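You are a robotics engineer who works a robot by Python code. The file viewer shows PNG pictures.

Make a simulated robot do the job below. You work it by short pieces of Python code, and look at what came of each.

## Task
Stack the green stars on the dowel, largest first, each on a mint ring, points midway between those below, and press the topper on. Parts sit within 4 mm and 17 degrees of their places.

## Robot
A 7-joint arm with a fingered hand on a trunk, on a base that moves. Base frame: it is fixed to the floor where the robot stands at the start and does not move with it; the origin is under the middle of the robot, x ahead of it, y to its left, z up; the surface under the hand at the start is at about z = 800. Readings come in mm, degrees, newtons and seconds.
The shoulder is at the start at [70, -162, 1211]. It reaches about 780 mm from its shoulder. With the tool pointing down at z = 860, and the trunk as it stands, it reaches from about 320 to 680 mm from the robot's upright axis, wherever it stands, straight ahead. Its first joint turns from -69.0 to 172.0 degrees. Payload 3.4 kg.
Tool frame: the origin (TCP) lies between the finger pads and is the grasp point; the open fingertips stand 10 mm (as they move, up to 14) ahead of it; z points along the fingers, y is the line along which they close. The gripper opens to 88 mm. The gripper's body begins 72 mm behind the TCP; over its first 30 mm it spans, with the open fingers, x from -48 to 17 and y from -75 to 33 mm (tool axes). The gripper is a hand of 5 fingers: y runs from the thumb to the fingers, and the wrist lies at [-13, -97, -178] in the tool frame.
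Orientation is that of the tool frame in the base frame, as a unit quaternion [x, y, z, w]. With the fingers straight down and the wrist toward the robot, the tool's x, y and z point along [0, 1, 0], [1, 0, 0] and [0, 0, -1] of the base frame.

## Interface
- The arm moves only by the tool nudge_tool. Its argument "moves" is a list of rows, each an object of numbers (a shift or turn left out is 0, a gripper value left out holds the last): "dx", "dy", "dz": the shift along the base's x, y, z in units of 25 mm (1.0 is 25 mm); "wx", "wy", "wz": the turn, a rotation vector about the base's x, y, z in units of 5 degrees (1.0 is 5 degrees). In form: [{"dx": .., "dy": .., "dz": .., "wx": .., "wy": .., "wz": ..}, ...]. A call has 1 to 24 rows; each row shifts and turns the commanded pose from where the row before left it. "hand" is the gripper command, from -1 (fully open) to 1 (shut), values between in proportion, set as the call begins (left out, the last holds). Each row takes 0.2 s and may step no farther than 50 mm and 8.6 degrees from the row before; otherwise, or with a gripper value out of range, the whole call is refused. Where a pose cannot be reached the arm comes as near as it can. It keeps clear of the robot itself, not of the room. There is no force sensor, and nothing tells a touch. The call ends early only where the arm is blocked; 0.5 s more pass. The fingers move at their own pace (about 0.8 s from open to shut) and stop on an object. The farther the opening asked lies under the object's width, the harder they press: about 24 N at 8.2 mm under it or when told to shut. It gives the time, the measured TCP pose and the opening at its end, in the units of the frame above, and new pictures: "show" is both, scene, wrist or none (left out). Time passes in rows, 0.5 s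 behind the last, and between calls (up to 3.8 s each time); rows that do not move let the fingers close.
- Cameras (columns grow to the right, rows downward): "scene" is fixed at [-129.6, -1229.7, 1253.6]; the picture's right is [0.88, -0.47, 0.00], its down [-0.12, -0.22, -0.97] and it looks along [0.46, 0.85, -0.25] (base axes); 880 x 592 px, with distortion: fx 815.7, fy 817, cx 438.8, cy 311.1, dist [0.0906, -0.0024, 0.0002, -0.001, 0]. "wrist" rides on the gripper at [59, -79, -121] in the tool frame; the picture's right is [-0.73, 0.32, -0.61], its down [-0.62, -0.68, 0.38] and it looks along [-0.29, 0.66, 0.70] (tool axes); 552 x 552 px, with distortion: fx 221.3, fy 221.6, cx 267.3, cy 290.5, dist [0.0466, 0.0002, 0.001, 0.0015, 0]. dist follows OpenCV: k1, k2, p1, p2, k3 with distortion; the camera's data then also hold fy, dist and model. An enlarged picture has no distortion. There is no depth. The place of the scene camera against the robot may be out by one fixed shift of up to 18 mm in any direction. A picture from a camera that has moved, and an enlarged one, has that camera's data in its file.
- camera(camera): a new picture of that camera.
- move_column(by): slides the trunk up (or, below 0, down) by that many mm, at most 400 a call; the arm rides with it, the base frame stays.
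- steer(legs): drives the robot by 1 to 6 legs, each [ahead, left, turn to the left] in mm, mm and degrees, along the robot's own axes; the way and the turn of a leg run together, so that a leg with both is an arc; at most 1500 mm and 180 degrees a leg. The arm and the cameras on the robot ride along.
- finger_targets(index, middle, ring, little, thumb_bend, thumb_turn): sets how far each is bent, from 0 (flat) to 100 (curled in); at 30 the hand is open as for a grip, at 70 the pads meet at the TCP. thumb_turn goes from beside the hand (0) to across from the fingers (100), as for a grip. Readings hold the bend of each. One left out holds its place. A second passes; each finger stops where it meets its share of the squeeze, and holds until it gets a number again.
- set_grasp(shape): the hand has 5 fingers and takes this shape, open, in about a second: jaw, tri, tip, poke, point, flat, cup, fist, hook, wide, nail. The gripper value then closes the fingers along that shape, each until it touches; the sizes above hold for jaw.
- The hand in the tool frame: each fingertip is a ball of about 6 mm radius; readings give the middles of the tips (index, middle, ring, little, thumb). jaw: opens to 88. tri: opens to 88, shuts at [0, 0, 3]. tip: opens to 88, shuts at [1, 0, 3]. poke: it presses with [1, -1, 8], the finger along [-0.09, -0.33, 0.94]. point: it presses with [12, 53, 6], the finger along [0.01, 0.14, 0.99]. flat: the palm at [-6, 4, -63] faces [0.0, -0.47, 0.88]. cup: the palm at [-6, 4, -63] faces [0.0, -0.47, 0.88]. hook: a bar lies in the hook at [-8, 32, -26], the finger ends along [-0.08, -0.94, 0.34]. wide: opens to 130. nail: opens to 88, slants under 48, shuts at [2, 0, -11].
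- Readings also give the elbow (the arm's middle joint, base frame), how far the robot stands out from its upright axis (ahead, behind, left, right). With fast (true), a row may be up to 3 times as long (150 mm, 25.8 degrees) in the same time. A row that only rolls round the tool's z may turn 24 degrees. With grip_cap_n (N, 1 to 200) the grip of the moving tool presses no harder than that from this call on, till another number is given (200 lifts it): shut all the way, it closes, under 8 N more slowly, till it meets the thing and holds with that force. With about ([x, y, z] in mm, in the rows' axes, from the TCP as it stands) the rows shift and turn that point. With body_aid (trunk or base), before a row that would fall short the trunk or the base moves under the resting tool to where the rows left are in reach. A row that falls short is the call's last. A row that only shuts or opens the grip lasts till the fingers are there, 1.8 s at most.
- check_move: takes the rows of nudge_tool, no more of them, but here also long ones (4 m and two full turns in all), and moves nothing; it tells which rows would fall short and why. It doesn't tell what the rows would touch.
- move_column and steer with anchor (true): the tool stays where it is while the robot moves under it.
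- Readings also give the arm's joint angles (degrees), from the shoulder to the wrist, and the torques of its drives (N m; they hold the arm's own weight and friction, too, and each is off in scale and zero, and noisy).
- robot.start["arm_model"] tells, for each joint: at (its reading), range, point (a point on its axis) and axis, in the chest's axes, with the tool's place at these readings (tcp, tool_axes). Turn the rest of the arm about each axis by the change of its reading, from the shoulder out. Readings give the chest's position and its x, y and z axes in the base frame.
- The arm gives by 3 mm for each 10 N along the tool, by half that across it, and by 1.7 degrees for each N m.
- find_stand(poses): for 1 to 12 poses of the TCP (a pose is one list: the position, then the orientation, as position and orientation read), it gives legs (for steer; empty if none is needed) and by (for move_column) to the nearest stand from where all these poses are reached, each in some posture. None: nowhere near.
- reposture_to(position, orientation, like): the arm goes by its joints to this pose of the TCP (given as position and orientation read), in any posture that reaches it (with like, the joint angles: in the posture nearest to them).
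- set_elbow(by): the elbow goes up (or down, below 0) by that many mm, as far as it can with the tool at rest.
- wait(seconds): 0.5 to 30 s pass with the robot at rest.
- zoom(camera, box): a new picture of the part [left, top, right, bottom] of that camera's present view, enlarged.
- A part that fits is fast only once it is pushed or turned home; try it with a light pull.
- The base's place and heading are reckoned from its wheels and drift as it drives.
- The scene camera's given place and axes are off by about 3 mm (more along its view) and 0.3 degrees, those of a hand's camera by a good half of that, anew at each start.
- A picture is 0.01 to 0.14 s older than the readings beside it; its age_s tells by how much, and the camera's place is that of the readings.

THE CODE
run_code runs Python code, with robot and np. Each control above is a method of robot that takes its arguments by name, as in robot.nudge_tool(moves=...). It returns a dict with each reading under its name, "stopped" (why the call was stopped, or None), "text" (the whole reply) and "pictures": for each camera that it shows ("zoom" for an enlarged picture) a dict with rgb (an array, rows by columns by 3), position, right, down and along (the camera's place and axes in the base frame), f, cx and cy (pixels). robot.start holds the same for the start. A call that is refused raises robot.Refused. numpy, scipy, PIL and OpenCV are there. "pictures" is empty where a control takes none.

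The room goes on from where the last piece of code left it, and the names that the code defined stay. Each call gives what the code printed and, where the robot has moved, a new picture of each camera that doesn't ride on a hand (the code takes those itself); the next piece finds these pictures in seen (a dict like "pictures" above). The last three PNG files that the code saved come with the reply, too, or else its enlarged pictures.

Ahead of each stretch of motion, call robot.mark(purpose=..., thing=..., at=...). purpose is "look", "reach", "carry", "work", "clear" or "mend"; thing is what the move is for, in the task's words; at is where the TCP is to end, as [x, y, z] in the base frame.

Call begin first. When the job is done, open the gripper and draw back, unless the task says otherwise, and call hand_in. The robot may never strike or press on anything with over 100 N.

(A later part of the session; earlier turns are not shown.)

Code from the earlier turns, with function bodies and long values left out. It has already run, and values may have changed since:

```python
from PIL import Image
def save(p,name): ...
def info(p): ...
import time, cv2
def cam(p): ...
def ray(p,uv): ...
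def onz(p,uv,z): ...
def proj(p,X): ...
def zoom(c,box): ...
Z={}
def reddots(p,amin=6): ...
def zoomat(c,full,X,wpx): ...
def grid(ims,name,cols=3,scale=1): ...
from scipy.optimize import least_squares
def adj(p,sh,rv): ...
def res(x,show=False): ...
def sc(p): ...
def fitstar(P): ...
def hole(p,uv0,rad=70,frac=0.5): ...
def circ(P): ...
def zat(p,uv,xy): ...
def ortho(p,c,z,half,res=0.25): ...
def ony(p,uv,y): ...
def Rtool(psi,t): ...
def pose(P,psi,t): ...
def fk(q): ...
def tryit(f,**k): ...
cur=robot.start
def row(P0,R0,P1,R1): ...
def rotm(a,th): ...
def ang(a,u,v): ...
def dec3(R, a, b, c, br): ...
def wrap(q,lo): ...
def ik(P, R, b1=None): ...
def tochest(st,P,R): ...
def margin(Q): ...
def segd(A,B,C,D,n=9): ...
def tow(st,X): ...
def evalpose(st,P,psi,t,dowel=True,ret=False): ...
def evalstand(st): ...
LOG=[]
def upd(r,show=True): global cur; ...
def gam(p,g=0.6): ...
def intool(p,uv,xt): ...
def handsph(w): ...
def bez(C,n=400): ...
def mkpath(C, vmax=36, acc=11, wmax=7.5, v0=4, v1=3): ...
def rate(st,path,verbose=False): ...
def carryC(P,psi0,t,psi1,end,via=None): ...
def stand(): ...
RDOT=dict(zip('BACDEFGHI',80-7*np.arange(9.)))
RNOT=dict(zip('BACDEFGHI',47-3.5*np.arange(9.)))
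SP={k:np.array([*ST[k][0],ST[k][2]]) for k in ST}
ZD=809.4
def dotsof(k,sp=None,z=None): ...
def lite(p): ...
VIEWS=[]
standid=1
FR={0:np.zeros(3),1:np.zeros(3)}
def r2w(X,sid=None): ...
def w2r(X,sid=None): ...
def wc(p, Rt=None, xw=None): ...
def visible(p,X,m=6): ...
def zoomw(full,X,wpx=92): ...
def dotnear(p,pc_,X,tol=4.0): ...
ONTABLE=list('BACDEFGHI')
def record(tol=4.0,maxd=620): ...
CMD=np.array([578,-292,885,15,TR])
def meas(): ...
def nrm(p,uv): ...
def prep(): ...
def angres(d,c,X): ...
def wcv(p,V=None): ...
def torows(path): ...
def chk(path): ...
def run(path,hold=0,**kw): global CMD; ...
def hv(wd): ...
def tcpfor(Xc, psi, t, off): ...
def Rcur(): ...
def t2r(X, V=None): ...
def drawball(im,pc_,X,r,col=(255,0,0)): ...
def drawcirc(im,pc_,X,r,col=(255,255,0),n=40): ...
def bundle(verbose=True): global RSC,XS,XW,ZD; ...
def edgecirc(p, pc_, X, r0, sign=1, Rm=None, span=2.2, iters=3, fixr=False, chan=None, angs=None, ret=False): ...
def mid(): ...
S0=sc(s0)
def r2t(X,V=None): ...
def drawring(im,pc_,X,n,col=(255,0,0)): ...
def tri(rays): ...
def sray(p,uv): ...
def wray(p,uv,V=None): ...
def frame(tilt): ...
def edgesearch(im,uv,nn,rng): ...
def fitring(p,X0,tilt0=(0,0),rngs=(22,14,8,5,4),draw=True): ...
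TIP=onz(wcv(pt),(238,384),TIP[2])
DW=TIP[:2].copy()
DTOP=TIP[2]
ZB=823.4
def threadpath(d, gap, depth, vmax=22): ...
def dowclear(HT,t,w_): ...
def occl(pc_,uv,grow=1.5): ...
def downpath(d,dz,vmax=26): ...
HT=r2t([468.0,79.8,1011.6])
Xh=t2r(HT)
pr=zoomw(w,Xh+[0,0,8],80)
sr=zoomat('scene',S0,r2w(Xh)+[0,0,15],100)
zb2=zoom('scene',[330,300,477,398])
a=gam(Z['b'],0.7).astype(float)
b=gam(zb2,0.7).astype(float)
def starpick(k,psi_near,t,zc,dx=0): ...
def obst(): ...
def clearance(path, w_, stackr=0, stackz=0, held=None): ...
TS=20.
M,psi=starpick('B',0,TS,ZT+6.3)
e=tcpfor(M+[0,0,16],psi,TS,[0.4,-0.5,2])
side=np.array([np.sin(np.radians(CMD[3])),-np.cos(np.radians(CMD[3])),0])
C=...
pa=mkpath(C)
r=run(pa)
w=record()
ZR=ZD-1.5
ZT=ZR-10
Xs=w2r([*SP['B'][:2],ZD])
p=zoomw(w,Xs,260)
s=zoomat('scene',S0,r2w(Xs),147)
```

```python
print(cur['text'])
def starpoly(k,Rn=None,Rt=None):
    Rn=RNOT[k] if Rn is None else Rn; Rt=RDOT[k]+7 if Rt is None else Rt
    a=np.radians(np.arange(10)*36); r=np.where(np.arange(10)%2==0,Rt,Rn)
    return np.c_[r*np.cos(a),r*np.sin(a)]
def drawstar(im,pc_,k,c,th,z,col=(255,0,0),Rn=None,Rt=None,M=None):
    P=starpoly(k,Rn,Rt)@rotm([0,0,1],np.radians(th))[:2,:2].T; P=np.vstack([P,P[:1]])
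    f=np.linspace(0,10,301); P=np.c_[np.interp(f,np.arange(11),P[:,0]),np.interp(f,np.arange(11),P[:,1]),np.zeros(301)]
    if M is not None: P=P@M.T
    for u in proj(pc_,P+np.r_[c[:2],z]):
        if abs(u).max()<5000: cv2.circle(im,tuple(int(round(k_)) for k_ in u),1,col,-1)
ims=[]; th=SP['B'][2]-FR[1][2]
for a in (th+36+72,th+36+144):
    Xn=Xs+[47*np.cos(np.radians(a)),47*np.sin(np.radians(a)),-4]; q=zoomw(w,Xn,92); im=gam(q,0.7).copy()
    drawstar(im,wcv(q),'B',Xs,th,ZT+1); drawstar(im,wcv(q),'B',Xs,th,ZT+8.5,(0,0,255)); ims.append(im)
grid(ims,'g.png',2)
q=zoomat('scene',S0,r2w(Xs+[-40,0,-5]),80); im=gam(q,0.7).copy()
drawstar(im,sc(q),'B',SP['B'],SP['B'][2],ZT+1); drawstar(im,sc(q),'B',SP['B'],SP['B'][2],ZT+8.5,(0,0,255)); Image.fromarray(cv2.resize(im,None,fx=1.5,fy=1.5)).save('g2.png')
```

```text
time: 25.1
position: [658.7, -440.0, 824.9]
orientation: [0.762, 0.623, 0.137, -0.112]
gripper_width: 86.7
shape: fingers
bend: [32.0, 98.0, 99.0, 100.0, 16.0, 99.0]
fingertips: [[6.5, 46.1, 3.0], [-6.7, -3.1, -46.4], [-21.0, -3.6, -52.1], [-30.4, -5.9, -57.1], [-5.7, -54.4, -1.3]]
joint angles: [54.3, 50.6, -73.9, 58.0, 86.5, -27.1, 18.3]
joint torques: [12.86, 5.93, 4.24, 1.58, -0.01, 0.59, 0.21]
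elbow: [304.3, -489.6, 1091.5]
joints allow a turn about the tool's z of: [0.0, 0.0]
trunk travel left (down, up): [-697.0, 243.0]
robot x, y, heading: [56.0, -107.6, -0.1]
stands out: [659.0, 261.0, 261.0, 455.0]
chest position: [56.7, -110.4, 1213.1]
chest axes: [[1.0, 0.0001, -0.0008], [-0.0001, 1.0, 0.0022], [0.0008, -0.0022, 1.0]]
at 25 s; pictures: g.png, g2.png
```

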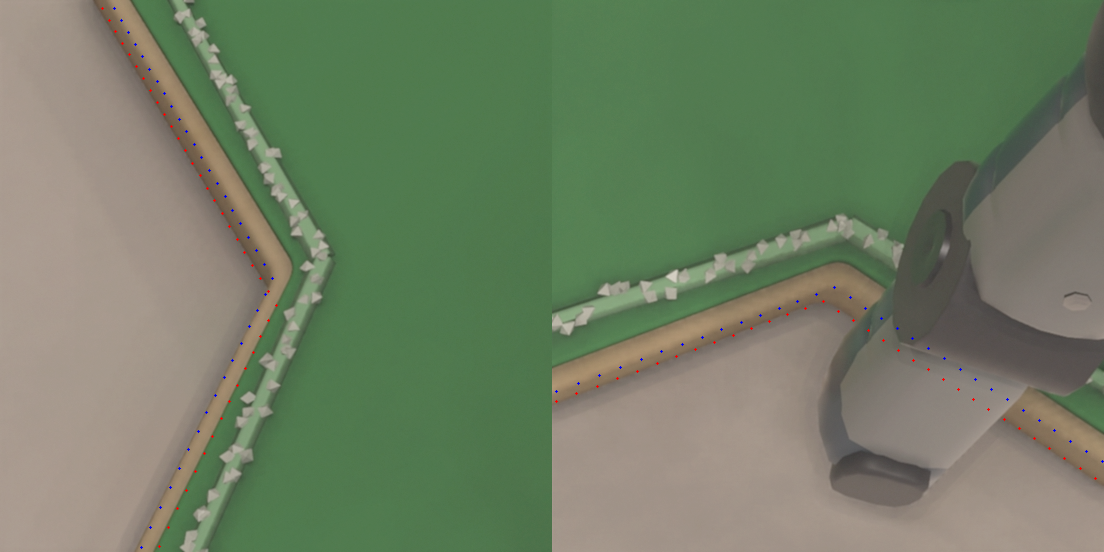

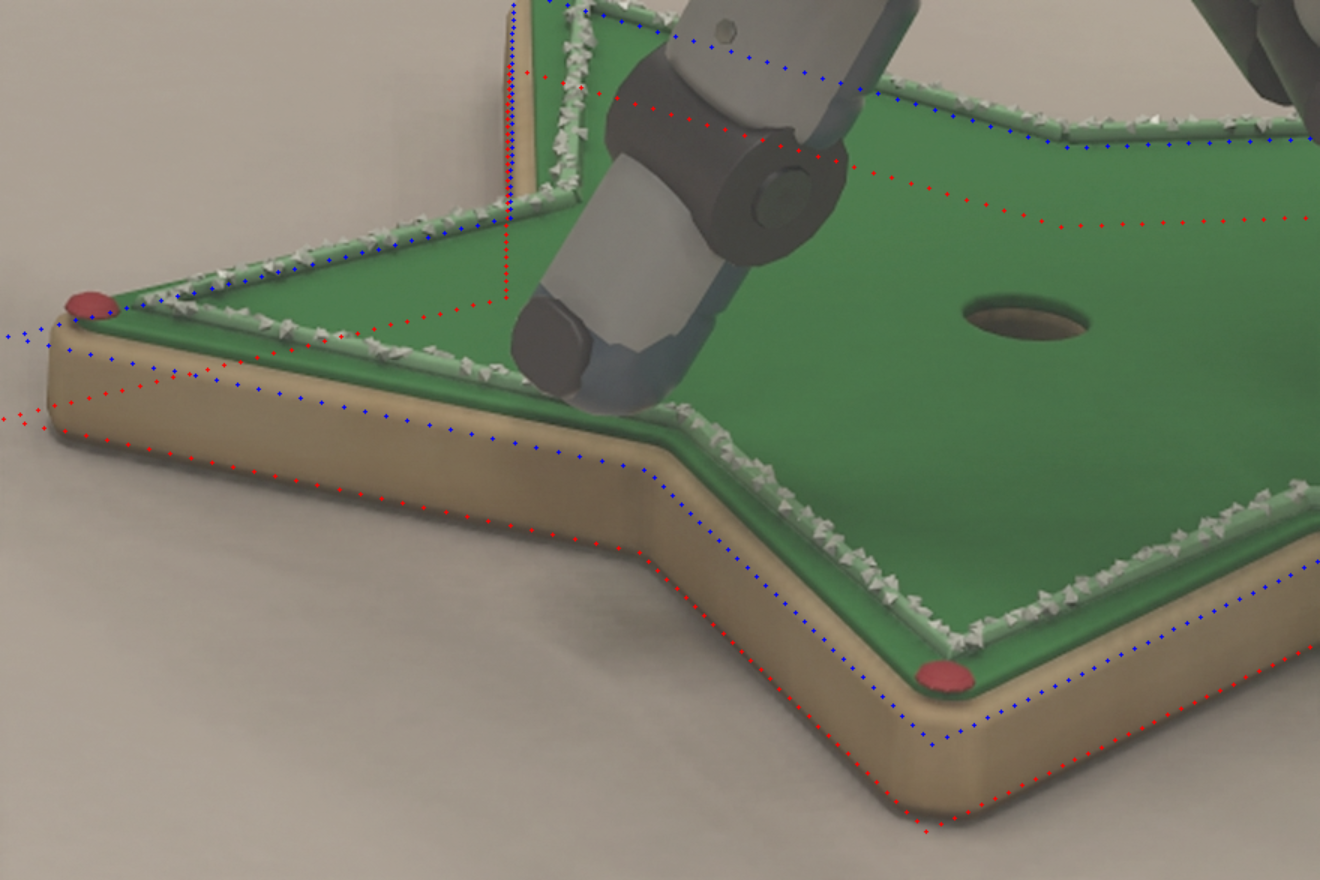

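```python
r=upd(robot.finger_targets(index=12,thumb_bend=14)); print(r['fingertips'],r['bend'])
w=record()
p=zoomw(w,Xs,260); s=zoomat('scene',S0,r2w(Xs),147)
grid([gam(p,0.8),gam(s,0.8)],'g.png',2)
```

```text
stopped: None | P [658.8, -439.8, 825.1] w 90.8 q [54.4, 50.6, -73.9, 58.1, 86.4, -27.1, 18.4] elb [307.2, -491.4, 1091.7] t 26.0
[[5.7, 44.4, 4.2], [-6.7, -3.1, -46.4], [-21.0, -3.6, -52.1], [-30.4, -5.9, -57.1], [-6.2, -60.4, -3.9]] [33.0, 98.0, 99.0, 100.0, 9.0, 99.0]
view 9 dots 5
at 26 s; pictures: scene, g.png
```

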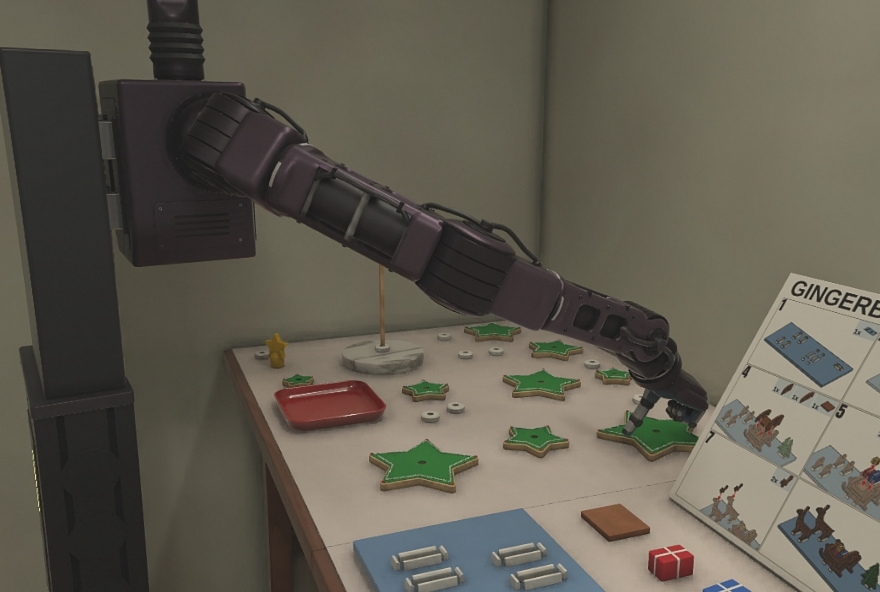

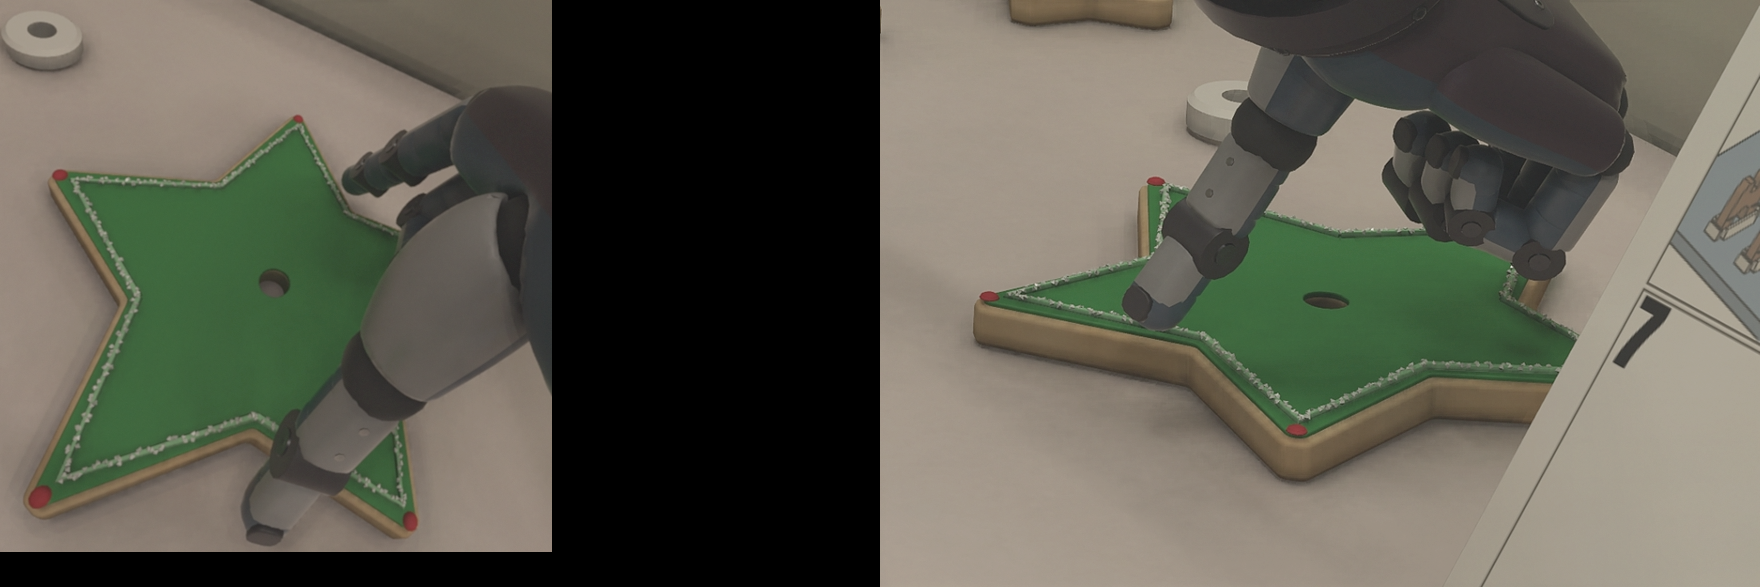

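```python
r=upd(robot.set_grasp(shape='tip')); print(r['fingertips'],r['bend'])
r=upd(robot.finger_targets(thumb_bend=12)); print(r['fingertips'],r['bend'])
w=record(); bundle(False); ZR=ZD-1.5; ZT=ZR-10
def starclear(k,X,sp=None):
    sp=SP[k] if sp is None else sp
    c=w2r([sp[0],sp[1],0]); P=starpoly(k)@rotm([0,0,1],np.radians(sp[2]-FR[standid][2]))[:2,:2].T+c[:2]
    return -cv2.pointPolygonTest(P.astype(np.float32),(float(X[0]),float(X[1])),True)-6
ti,tt=t2r(cur['fingertips'][0]),t2r(cur['fingertips'][4]); print(ti,tt,starclear('B',ti),starclear('B',tt),ZT)
p=zoomw(w,Xs,260); s=zoomat('scene',S0,r2w(Xs),147)
im=gam(p,0.8).copy()
for X in (ti,tt): drawball(im,wcv(p),X,6)
grid([im,gam(s,0.8)],'g.png',2)
```

```text
stopped: None | P [658.8, -439.7, 825.0] w 86.4 q [54.3, 50.6, -73.9, 58.1, 86.4, -27.1, 18.4] elb [307.2, -491.4, 1091.7] t 26.9
[[0.1, 47.4, 2.1], [-6.8, -3.4, -40.0], [-20.9, -5.2, -47.8], [-31.2, -6.5, -52.7], [-0.6, -51.2, 2.0]] [31.0, 93.0, 96.0, 97.0, 29.0, 97.0]
stopped: None | P [658.8, -439.8, 825.0] w 96.5 q [54.3, 50.6, -73.9, 58.1, 86.4, -27.1, 18.4] elb [307.2, -491.4, 1091.7] t 27.9
[[-0.2, 48.7, 2.3], [-6.8, -3.4, -40.0], [-20.9, -5.2, -47.8], [-31.2, -6.5, -52.2], [-2.3, -61.9, -3.9]] [30.0, 93.0, 96.0, 96.0, 3.0, 97.0]
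view 10 dots 5
[ 707.02720105 -448.73000289  822.63134821] [ 597.78076392 -430.92484968  827.46896048] -1.3588040892358366 9.142562530215214 801.4660678647776
at 28 s; pictures: scene, g.png
```

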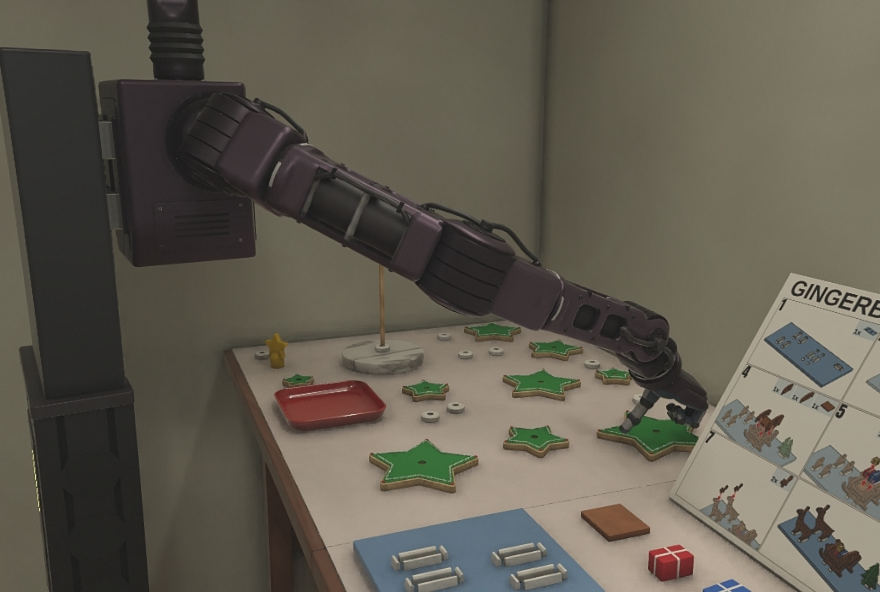

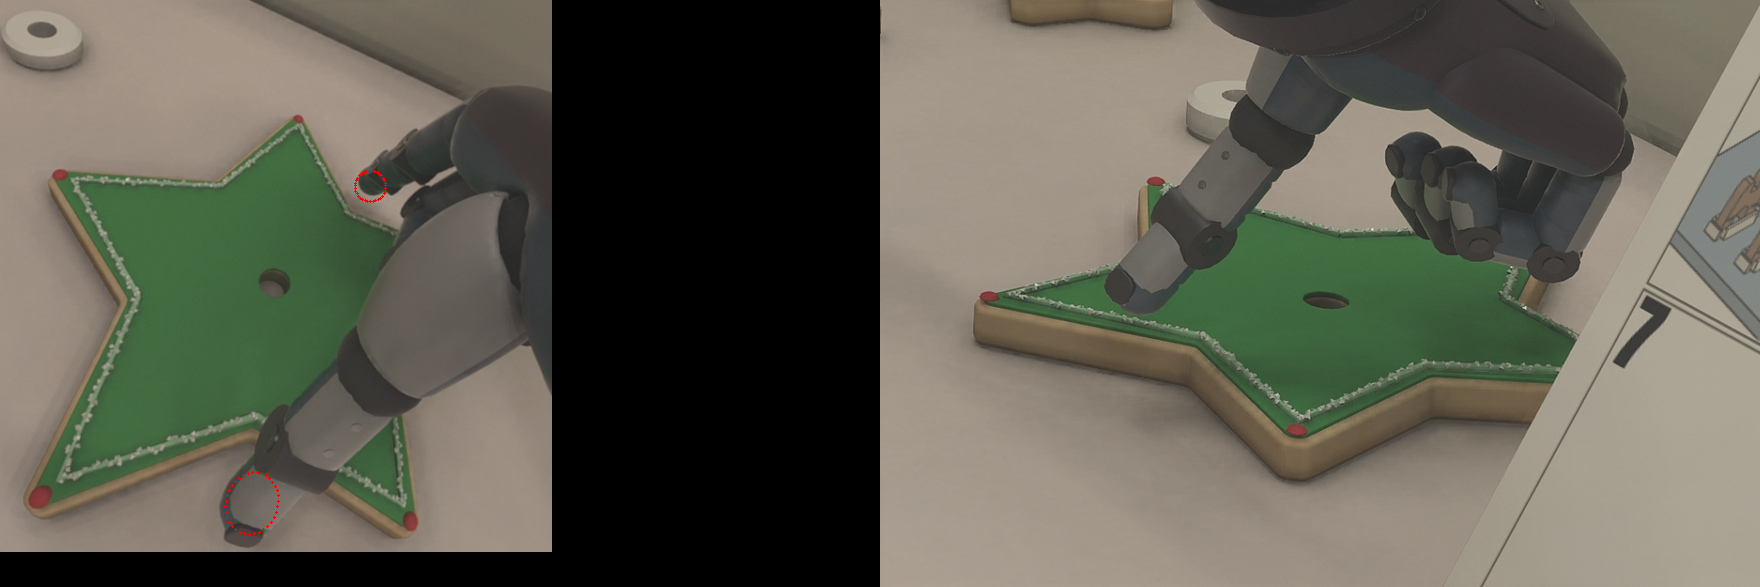

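```python
ya=np.array([np.cos(np.radians(CMD[3])),np.sin(np.radians(CMD[3])),0,0,0]); xa=np.array([-ya[1],ya[0],0,0,0]); za=np.array([0,0,1.,0,0])
M,psi=starpick('B',0,TS,ZT+6.3); d=M-t2r([-0.2,-1.2,2.1]); print(d,psi, d[:2]@ya[:2],d[:2]@xa[:2])
D=np.r_[d[:2],0,0,0]; dz=ZT+6.3-ti[2]
pa=np.array([CMD,CMD+D*0.6+ya*3+za*dz*0.15,CMD+D+ya*4.8+za*dz*0.45,CMD+D+ya*4.8+za*dz*0.8,CMD+D+ya*3.5+za*dz,CMD+D+ya*1.0+za*dz])
print([round(starclear('B',ti+p_[:3]-CMD[:3]),1) for p_ in pa])
robot.mark(purpose='reach',thing='largest green star',at=[float(a) for a in pa[-1,:3]])
r=run(pa,grip_cap_n=14)
r=upd(robot.set_grasp(shape='tip')); print(r['fingertips'],r['bend'])
r=run([CMD],hold=1,hand=1)
w=robot.camera(camera='wrist')['pictures']['wrist']
p=zoomw(w,Xs,260); s=zoomat('scene',S0,r2w(Xs),147)
grid([gam(p,0.8),gam(s,0.8)],'g.png',2)
```

```text
[ -0.37282461  -0.87533607 -14.9355897 ] -11.458778018498865 -0.19300812075801999 -0.9316433266691472
[-1.4, 1.1, 2.7, 2.7, 1.7, -0.1]
stopped: None | P [660.7, -441.1, 810.6] w 96.5 q [52.7, 48.2, -72.4, 53.7, 89.5, -26.3, 13.2] elb [312.5, -482.4, 1084.2] t 29.3
   err [ 1.25  0.83  0.03 -0.08  0.31] tips [-0.2, 48.7, 2.3] [-2.3, -61.9, -3.9] bend [30.0, 93.0, 96.0, 96.0, 3.0, 97.0]
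stopped: None | P [660.4, -441.0, 810.7] w 86.1 q [52.8, 48.2, -72.4, 53.7, 89.6, -26.4, 13.1] elb [312.5, -482.4, 1084.2] t 30.2
[[-0.2, 49.8, 2.4], [-6.8, -3.4, -40.0], [-20.6, -6.0, -47.2], [-31.2, -6.5, -52.2], [0.0, -52.3, 0.4]] [29.0, 93.0, 95.0, 96.0, 8.0, 97.0]
stopped: None | P [659.5, -441.9, 811.9] w 86.0 q [52.8, 48.3, -72.4, 53.8, 89.5, -26.4, 13.2] elb [310.1, -483.4, 1085.5] t 31.1
   err [ 0.05  0.03  1.33 -0.06  0.24] tips [0.8, 47.7, 2.1] [0.1, -50.5, 2.2] bend [31.0, 97.0, 98.0, 99.0, 32.0, 97.0]
at 31 s; pictures: scene, g.png
```

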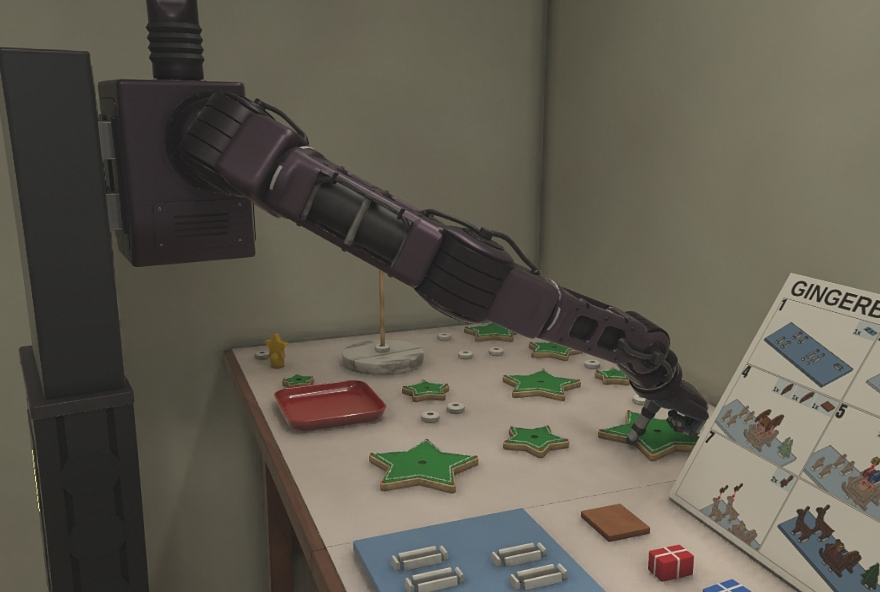

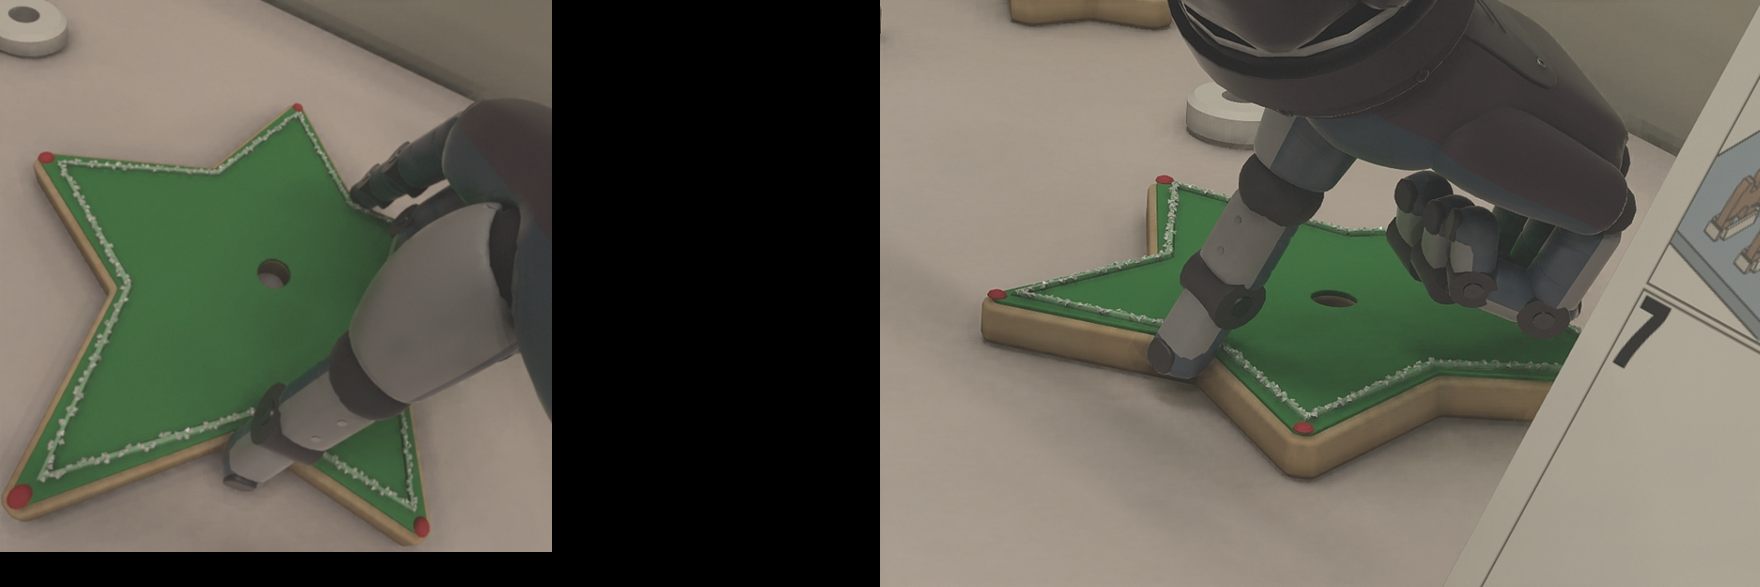

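```python
ONTABLE.remove('B')
def stardots3(k,x):
    a=np.radians(72*np.arange(5)); L=np.c_[RDOT[k]*np.cos(a),RDOT[k]*np.sin(a),np.zeros(5)]
    return x[:3]+L@(frame(x[3:5])@rotm([0,0,1],np.radians(x[5]))).T
def holedark(p,pc_,X,M):
    Xc,r,inl=edgecirc(p,pc_,X,5.2,1,M,span=2.0,chan=[-0.5,1,-0.5]); return Xc,r,inl
def fitstarpose(k,x0,full,tol=7,usescene=True,verbose=True):
    # x: centre at dot height (robot frame), tilt x, tilt y, angle
    x=np.array(x0,float)
    for it in range(2):
        D=stardots3(k,x); O=[]
        vis=visible(wc(full),D,8)
        for j in range(5):
            if vis[j]:
                p=zoomw(full,D[j],110 if it==0 else 92); uv=dotnear(p,wcv(p),D[j],tol if it==0 else 2.5)
                if uv is not None: O.append((j,*wray(p,uv),0.12,'w'))
            if usescene:
                p=zoomat('scene',S0,r2w(D[j]),147); uv=dotnear(p,sc(p),r2w(D[j]),tol if it==0 else 2.5)
                if uv is not None: O.append((j,*sray(p,uv),0.6,'s'))
        def f(y):
            D=stardots3(k,y); return np.concatenate([np.cross(v,D[j]-c)/s for j,c,v,s,_ in O]+[(y-x0)/[8,8,8,12,12,15]])
        oo=least_squares(f,x,loss='soft_l1',f_scale=2); x=oo.x
    D=stardots3(k,x)
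    if verbose: print('star',k,x.round(2),[(n+str(j),round(float(np.linalg.norm(np.cross(v,D[j]-c))),2)) for j,c,v,s,n in O])
    return x
def inhand(x):
    return r2t(x[:3]),VIEWS[-1]['R'].T@frame(x[3:5])@rotm([0,0,1],np.radians(x[5]))
def fromhand(H):
    M=VIEWS[-1]['R']@H[1]; n=M[:,2]; ax=np.cross([0,0,1.],n); s=np.linalg.norm(ax); rv=np.degrees(np.arcsin(s))*ax/max(s,1e-9)
    Mz=frame(rv[:2]).T@M; return np.r_[t2r(H[0]),rv[:2],np.degrees(np.arctan2(Mz[1,0],Mz[0,0]))]
w=record(); 
x=fitstarpose('B',np.r_[w2r([*SP['B'][:2],ZD]),0,0,SP['B'][2]-FR[1][2]],w); H=inhand(x); print(H[0])
robot.mark(purpose='carry',thing='largest green star',at=[480.,67.,842.])
pa=mkpath([CMD,CMD+[-2,3,22,0,0]],acc=6,v0=2); r=run(pa)
w=record(); x=fitstarpose('B',fromhand(H),w); H=inhand(x); print(H[0])
p=zoomw(w,x[:3],260); s=zoomat('scene',S0,r2w(x[:3]),147)
grid([gam(p,0.8),gam(s,0.8)],'g.png',2)
```

```text
view 11 dots 2
star B [ 663.68 -422.86  812.93    0.25   -0.14    6.47] [('w0', 0.05), ('w1', 0.04), ('s1', 0.7), ('s2', 0.27), ('w3', 0.05), ('s3', 0.23)]
[18.64345055  0.30801549  5.77571864]
stopped: None | P [657.9, -438.3, 832.5] w 85.8 q [54.8, 51.5, -73.7, 60.1, 84.2, -27.9, 21.0] elb [303.5, -493.9, 1095.7] t 32.4
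   err [ 0.45  0.63 -0.07  0.02  0.14] tips [0.8, 47.7, 2.1] [0.5, -49.1, 1.5] bend [31.0, 100.0, 100.0, 100.0, 32.0, 97.0]
view 12 dots 2
star B [ 662.25 -421.69  833.17   -2.91    0.13    6.52] [('w0', 0.04), ('w1', 0.1), ('s1', 1.39), ('s2', 0.64), ('w3', 0.07), ('s3', 0.29)]
[16.32027374  0.98474358  5.27319747]
at 32 s; pictures: scene, g.png
```

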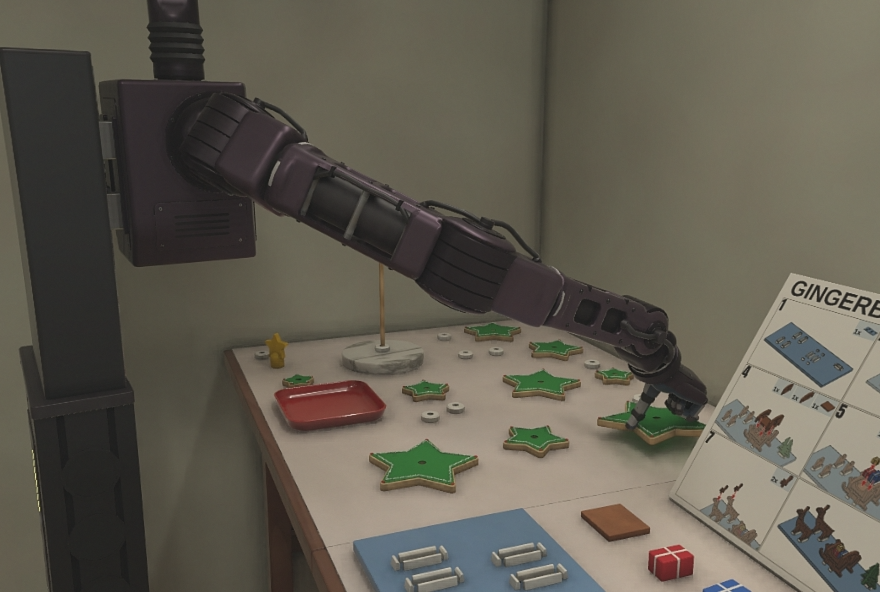

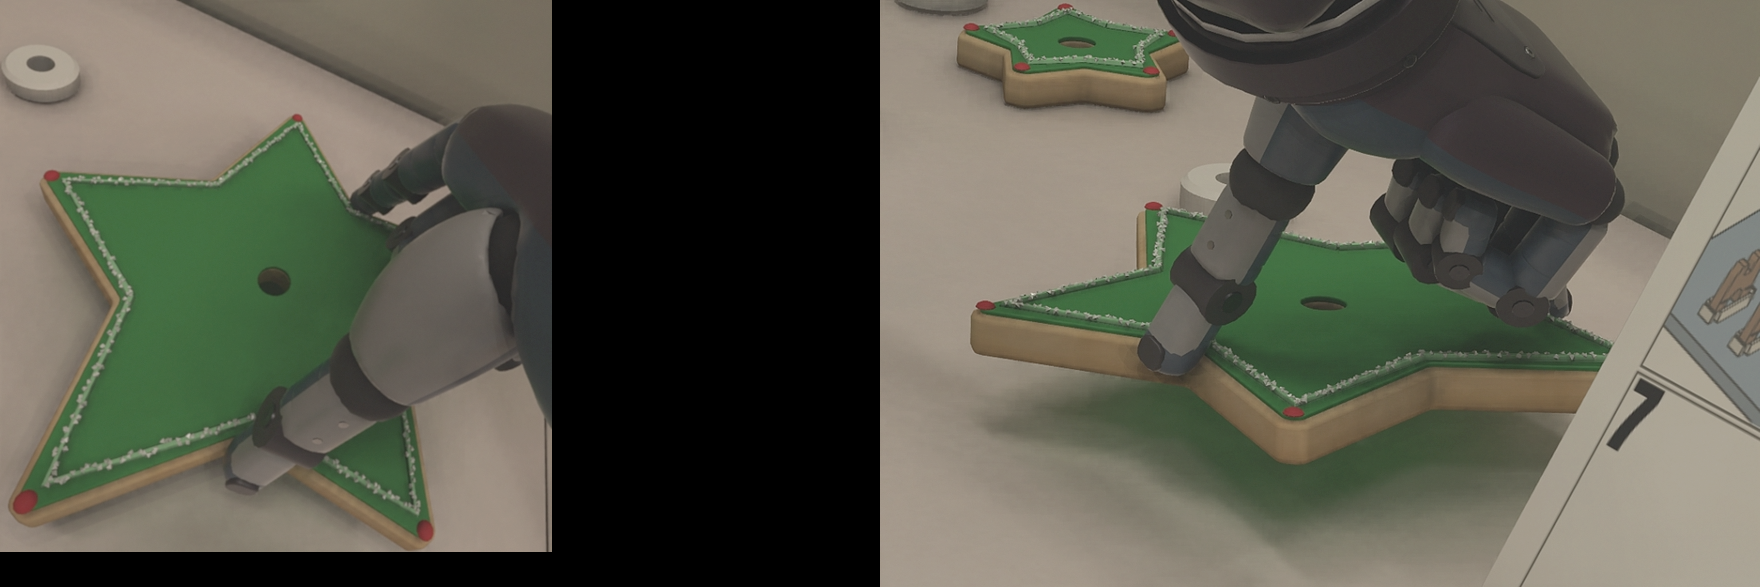

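```python
TIP[:2]=[467.5,79.7]; DW=TIP[:2].copy()
def leveltilt(H):
    n=H[1][:,2]; return float(np.degrees(np.arctan2(n[0],-n[2]))), float(np.degrees(np.arcsin(n[1])))
print(leveltilt(H))
def starclearpath(pa,H,k):
    # least height of the held star's underside over the tip while it overlaps the dowel
    out=[]; f=np.linspace(0,len(pa)-1,len(pa)*5); P=np.stack([np.interp(f,np.arange(len(pa)),pa[:,i]) for i in range(5)],1)
    for p in P:
        c=p[:3]+Rtool(*p[3:5])@H[0]; r=np.linalg.norm(c[:2]-DW)
        out.append((r-RDOT[k]-9,c[2]-11.5-DTOP,r))
    return np.array(out)
tl=leveltilt(H)[0]; psi=36.
e=tcpfor(TIP+[0,0,11.5+10],psi,tl,H[0])
C=[CMD,CMD+[-5,10,60,0,0],[590,-230,1020,10,21],[520,-70,1085,30,tl],[*e[:2],e[2]+28,psi,tl],[*e[:2],e[2]+14,psi,tl],[*e,psi,tl]]
pa=mkpath(C,vmax=38); o_=starclearpath(pa,H,'B'); print(len(pa),rate(stand(),pa),chk(pa)); print(o_[o_[:,0]<15][::3].round().T)
test=np.array([CMD,pa[6],pa[12],pa[-1],[*e[:2],840,psi,tl]]); print(chk(test))
```

```text
(23.015063196436106, -0.3264989728038664)
22 24.53616629118352 every row is in reach
[[ 12.  -9. -28. -46. -62. -74. -84. -87. -88. -88.]
 [ 36.  38.  38.  37.  35.  32.  28.  21.  15.  11.]
 [101.  80.  60.  42.  27.  15.   5.   2.   0.   0.]]
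every row is in reach
at 32 s; pictures: scene
```

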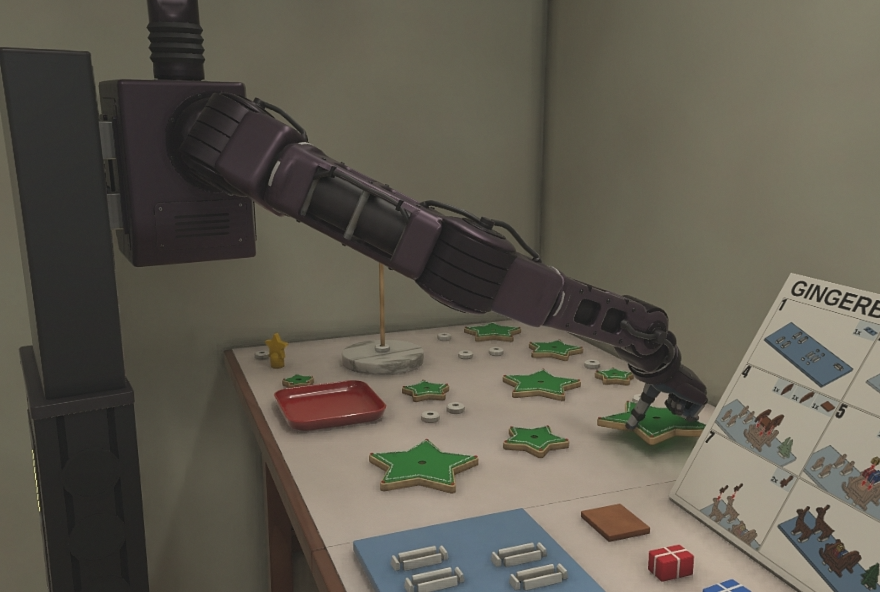

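```python
robot.mark(purpose='carry',thing='largest green star',at=[float(e[0]),float(e[1]),840.])
r=run(pa)
w=record(); bundle(False); x=fitstarpose('B',fromhand(H),w); H=inhand(x); print(H[0],leveltilt(H),VIEWS[-1].get('n'))
p=zoomw(w,x[:3],260); s=zoomat('scene',S0,r2w(x[:3]),147)
grid([gam(p,0.8),gam(s,0.8)],'g.png',2)
```

```text
stopped: None | P [478.1, 65.4, 1053.5] w 3.3 q [81.1, 13.4, -79.5, 107.3, 62.6, -63.3, 67.5] elb [430.6, -315.4, 1168.9] t 37.0
   err [ 1.36  0.1   0.36 -0.    0.2 ] tips [1.5, 3.3, 2.5] [0.2, -13.6, 3.4] bend [70.0, 93.0, 95.0, 96.0, 64.0, 100.0]
view 13 dots 3
star B [ 468.91   79.14 1054.74    0.4    -0.21   53.87] []
[16.32027374  0.98474358  5.27319747] (23.015063196436106, -0.3264989728038687) [ 0.04754245 -0.65979614 -0.3234923  -0.11458149  0.00530102  0.00456646]
at 37 s; pictures: scene, g.png
```

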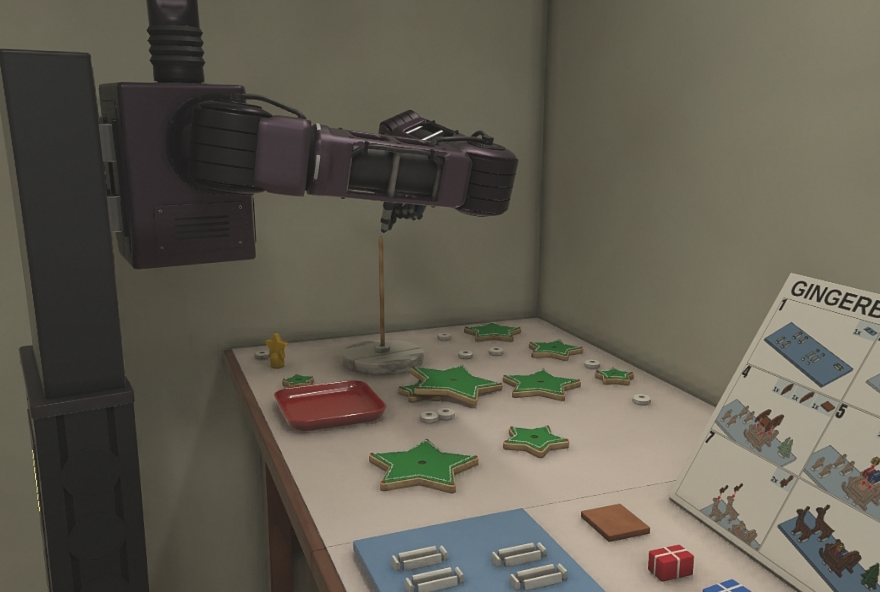

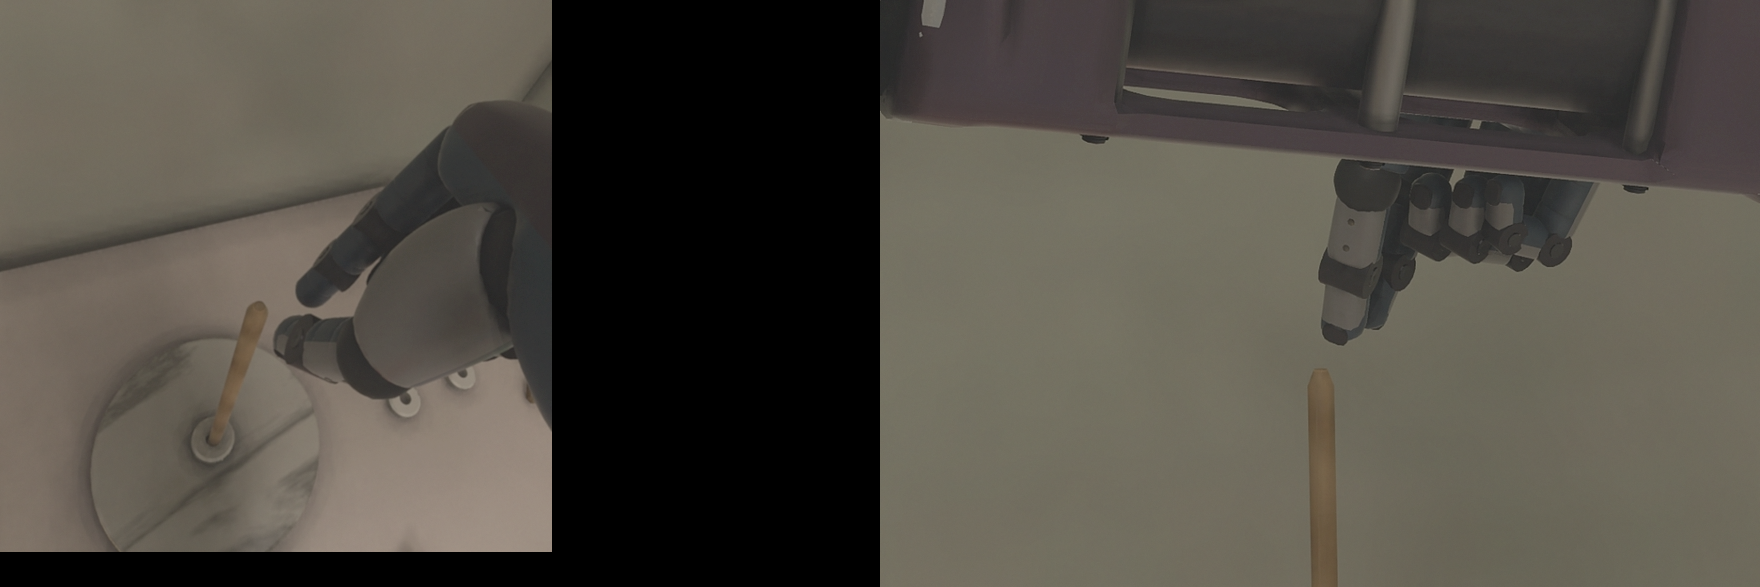

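```python
za=zoom('scene',[385,345,532,443]); save(za,'a.png')
Image.fromarray(gam(w,0.8)).save('w.png')
zb=zoom('scene',[400,355,474,404]); Image.fromarray(gam(zb,0.75)).save('b.png')
print(cur['text'])
```

```text
time: 37.0
position: [478.1, 65.4, 1053.5]
orientation: [0.445, 0.873, 0.092, -0.179]
gripper_width: 3.3
shape: tip
bend: [70.0, 93.0, 95.0, 96.0, 64.0, 100.0]
fingertips: [[1.5, 3.3, 2.5], [-6.4, -2.6, -38.8], [-21.0, -5.8, -45.5], [-29.8, -7.7, -52.7], [0.2, -13.6, 3.4]]
joint angles: [81.1, 13.4, -79.5, 107.3, 62.6, -63.3, 67.5]
joint torques: [13.24, 0.57, 5.81, 1.62, -0.3, 0.52, 0.19]
elbow: [430.6, -315.4, 1168.9]
joints allow a turn about the tool's z of: [100.0, -100.0]
trunk travel left (down, up): [-697.0, 243.0]
robot x, y, heading: [56.0, -107.6, -0.1]
stands out: [483.0, 261.0, 261.0, 262.0]
chest position: [56.2, -109.4, 1210.4]
chest axes: [[1.0, 0.0002, -0.0009], [-0.0002, 1.0, 0.0008], [0.0009, -0.0008, 1.0]]
at 37 s; pictures: a.png, w.png, b.png
```

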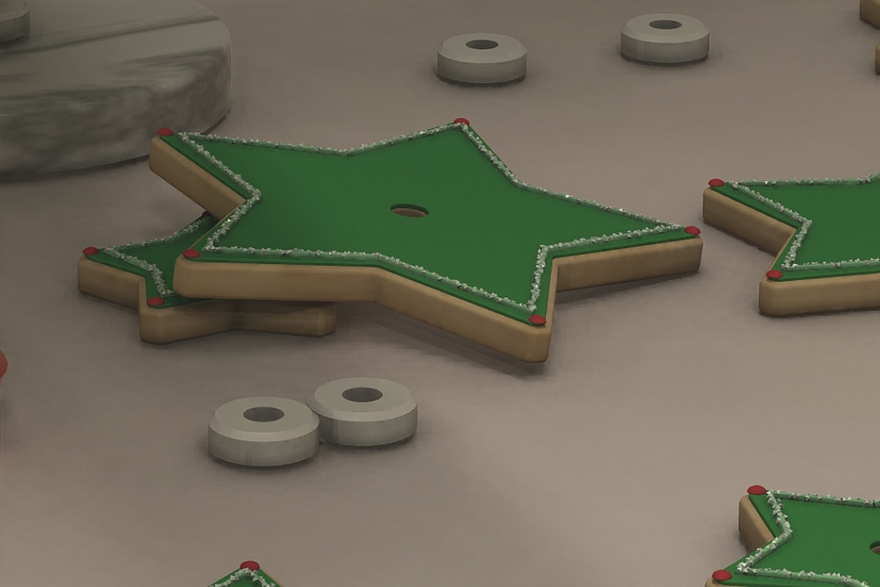

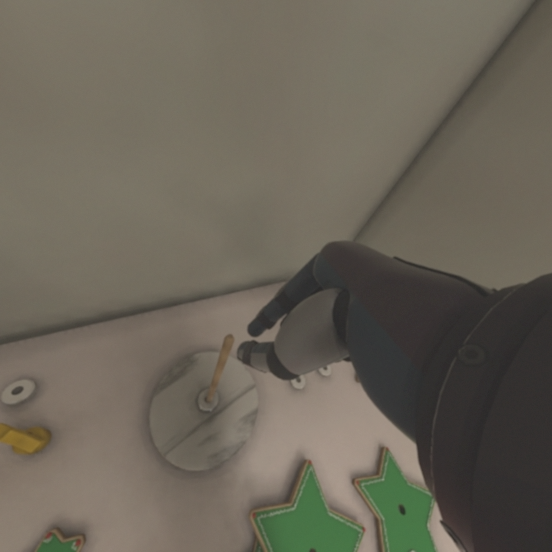

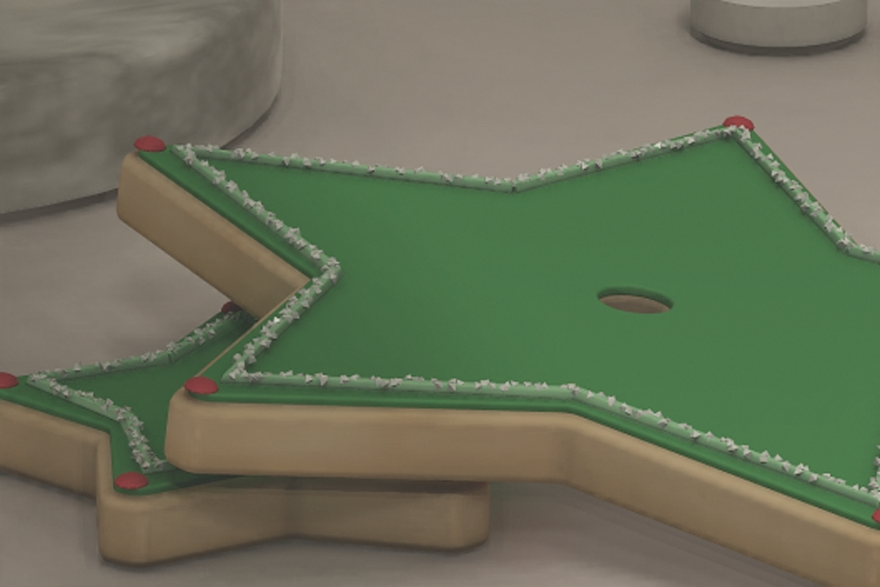

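```python
for i,V in enumerate(VIEWS):
    if V['obs']:
        p=V['obs'][0][0]; print(i,(V['R'].T@(np.array(p['position'])-V['P'])).round(2),(V['R'].T@np.array(p['along'])).round(4),(V['R'].T@np.array(p['right'])).round(4))
for l in LOG[-9:]: print(l['time'],l['position'],l['joint torques'],l['gripper_width'])
# pose of the fallen star
pz=sc(za if isinstance(za,dict) else zoom('scene',[385,345,532,443]))
X0=w2r(onz(pz,(409,209),820)); D=w2r(onz(pz,[(165,132),(461,122),(692,231),(538,320),(190,254)],820)); print(X0,np.degrees(np.arctan2(*(D-X0)[:,[1,0]].T)).round())
xB=fitstarpose('B',np.r_[X0,3,4,-16.],w,tol=14)
print(stardots3('B',xB).round(1))
```

```text
0 [  60.07  -79.13 -120.73] [-0.2897  0.655   0.6979] [-0.7256  0.3252 -0.6065]
1 [  58.57  -78.77 -121.11] [-0.2893  0.6573  0.696 ] [-0.7259  0.3233 -0.6071]
2 [  59.54  -81.16 -120.8 ] [-0.2908  0.6567  0.6958] [-0.7258  0.3224 -0.6077]
3 [  59.48  -81.28 -121.12] [-0.2908  0.6577  0.6949] [-0.7256  0.3219 -0.6082]
4 [  60.49  -79.9  -122.11] [-0.2897  0.6574  0.6956] [-0.726   0.3227 -0.6073]
5 [  60.06  -80.7  -119.74] [-0.2915  0.6566  0.6956] [-0.7235  0.3244 -0.6094]
6 [  61.79  -79.49 -121.73] [-0.2893  0.6576  0.6954] [-0.7266  0.3221 -0.6069]
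7 [  59.29  -78.51 -121.46] [-0.2894  0.6581  0.6952] [-0.7269  0.3213 -0.6069]
8 [  59.66  -80.66 -122.28] [-0.2917  0.6571  0.6949] [-0.725   0.3221 -0.6089]
9 [  59.24  -80.46 -122.56] [-0.2901  0.6558  0.6969] [-0.7277  0.3219 -0.6058]
10 [  59.37  -80.48 -122.63] [-0.29    0.6557  0.697 ] [-0.7278  0.3219 -0.6057]
11 [  61.88  -79.52 -121.01] [-0.2901  0.6559  0.6969] [-0.7254  0.3242 -0.6071]
12 [  60.16  -79.58 -123.08] [-0.2884  0.657   0.6966] [-0.7268  0.3234 -0.6059]
13 [  61.04  -78.7  -120.93] [-0.2901  0.6561  0.6967] [-0.7253  0.3242 -0.6073]
25.1 [658.7, -440.0, 824.9] [12.86, 5.93, 4.24, 1.58, -0.01, 0.59, 0.21] 86.7
26.0 [658.8, -439.8, 825.1] [12.58, 5.8, 4.59, 1.52, 0.04, 0.51, 0.17] 90.8
26.9 [658.8, -439.7, 825.0] [12.67, 5.66, 4.71, 1.26, 0.05, 0.54, 0.17] 86.4
27.9 [658.8, -439.8, 825.0] [12.56, 5.96, 4.57, 1.43, 0.06, 0.54, 0.18] 96.5
29.3 [660.7, -441.1, 810.6] [12.25, 5.99, 4.06, 1.53, 0.04, 0.49, 0.18] 96.5
30.2 [660.4, -441.0, 810.7] [13.0, 5.72, 4.19, 1.33, 0.04, 0.49, 0.17] 86.1
31.1 [659.5, -441.9, 811.9] [11.65, 5.99, 3.61, 1.22, 0.04, 0.23, 0.08] 86.0
32.4 [657.9, -438.3, 832.5] [13.21, 5.86, 5.06, 1.49, 0.19, 0.58, 0.15] 85.8
37.0 [478.1, 65.4, 1053.5] [13.24, 0.57, 5.81, 1.62, -0.3, 0.52, 0.19] 3.3
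[ 506.31340678 -115.03550642  820.        ] [ 107.   49.  -42.  -98. -177.]
star B [ 502.9  -121.11  822.77    4.22    5.33  -22.43] [('w0', 0.05), ('s0', 0.39), ('w1', 0.07), ('s1', 0.11), ('w2', 0.02), ('s2', 0.23), ('s3', 0.08), ('s4', 0.33)]
[[ 576.  -151.1  813.7]
 [ 554.5  -60.6  822.4]
 [ 461.7  -53.7  831.6]
 [ 425.9 -140.   828.6]
 [ 496.5 -200.2  817.5]]
at 37 s; pictures: 420_zoom.png, 421_zoom.png, 422_zoom.png
```

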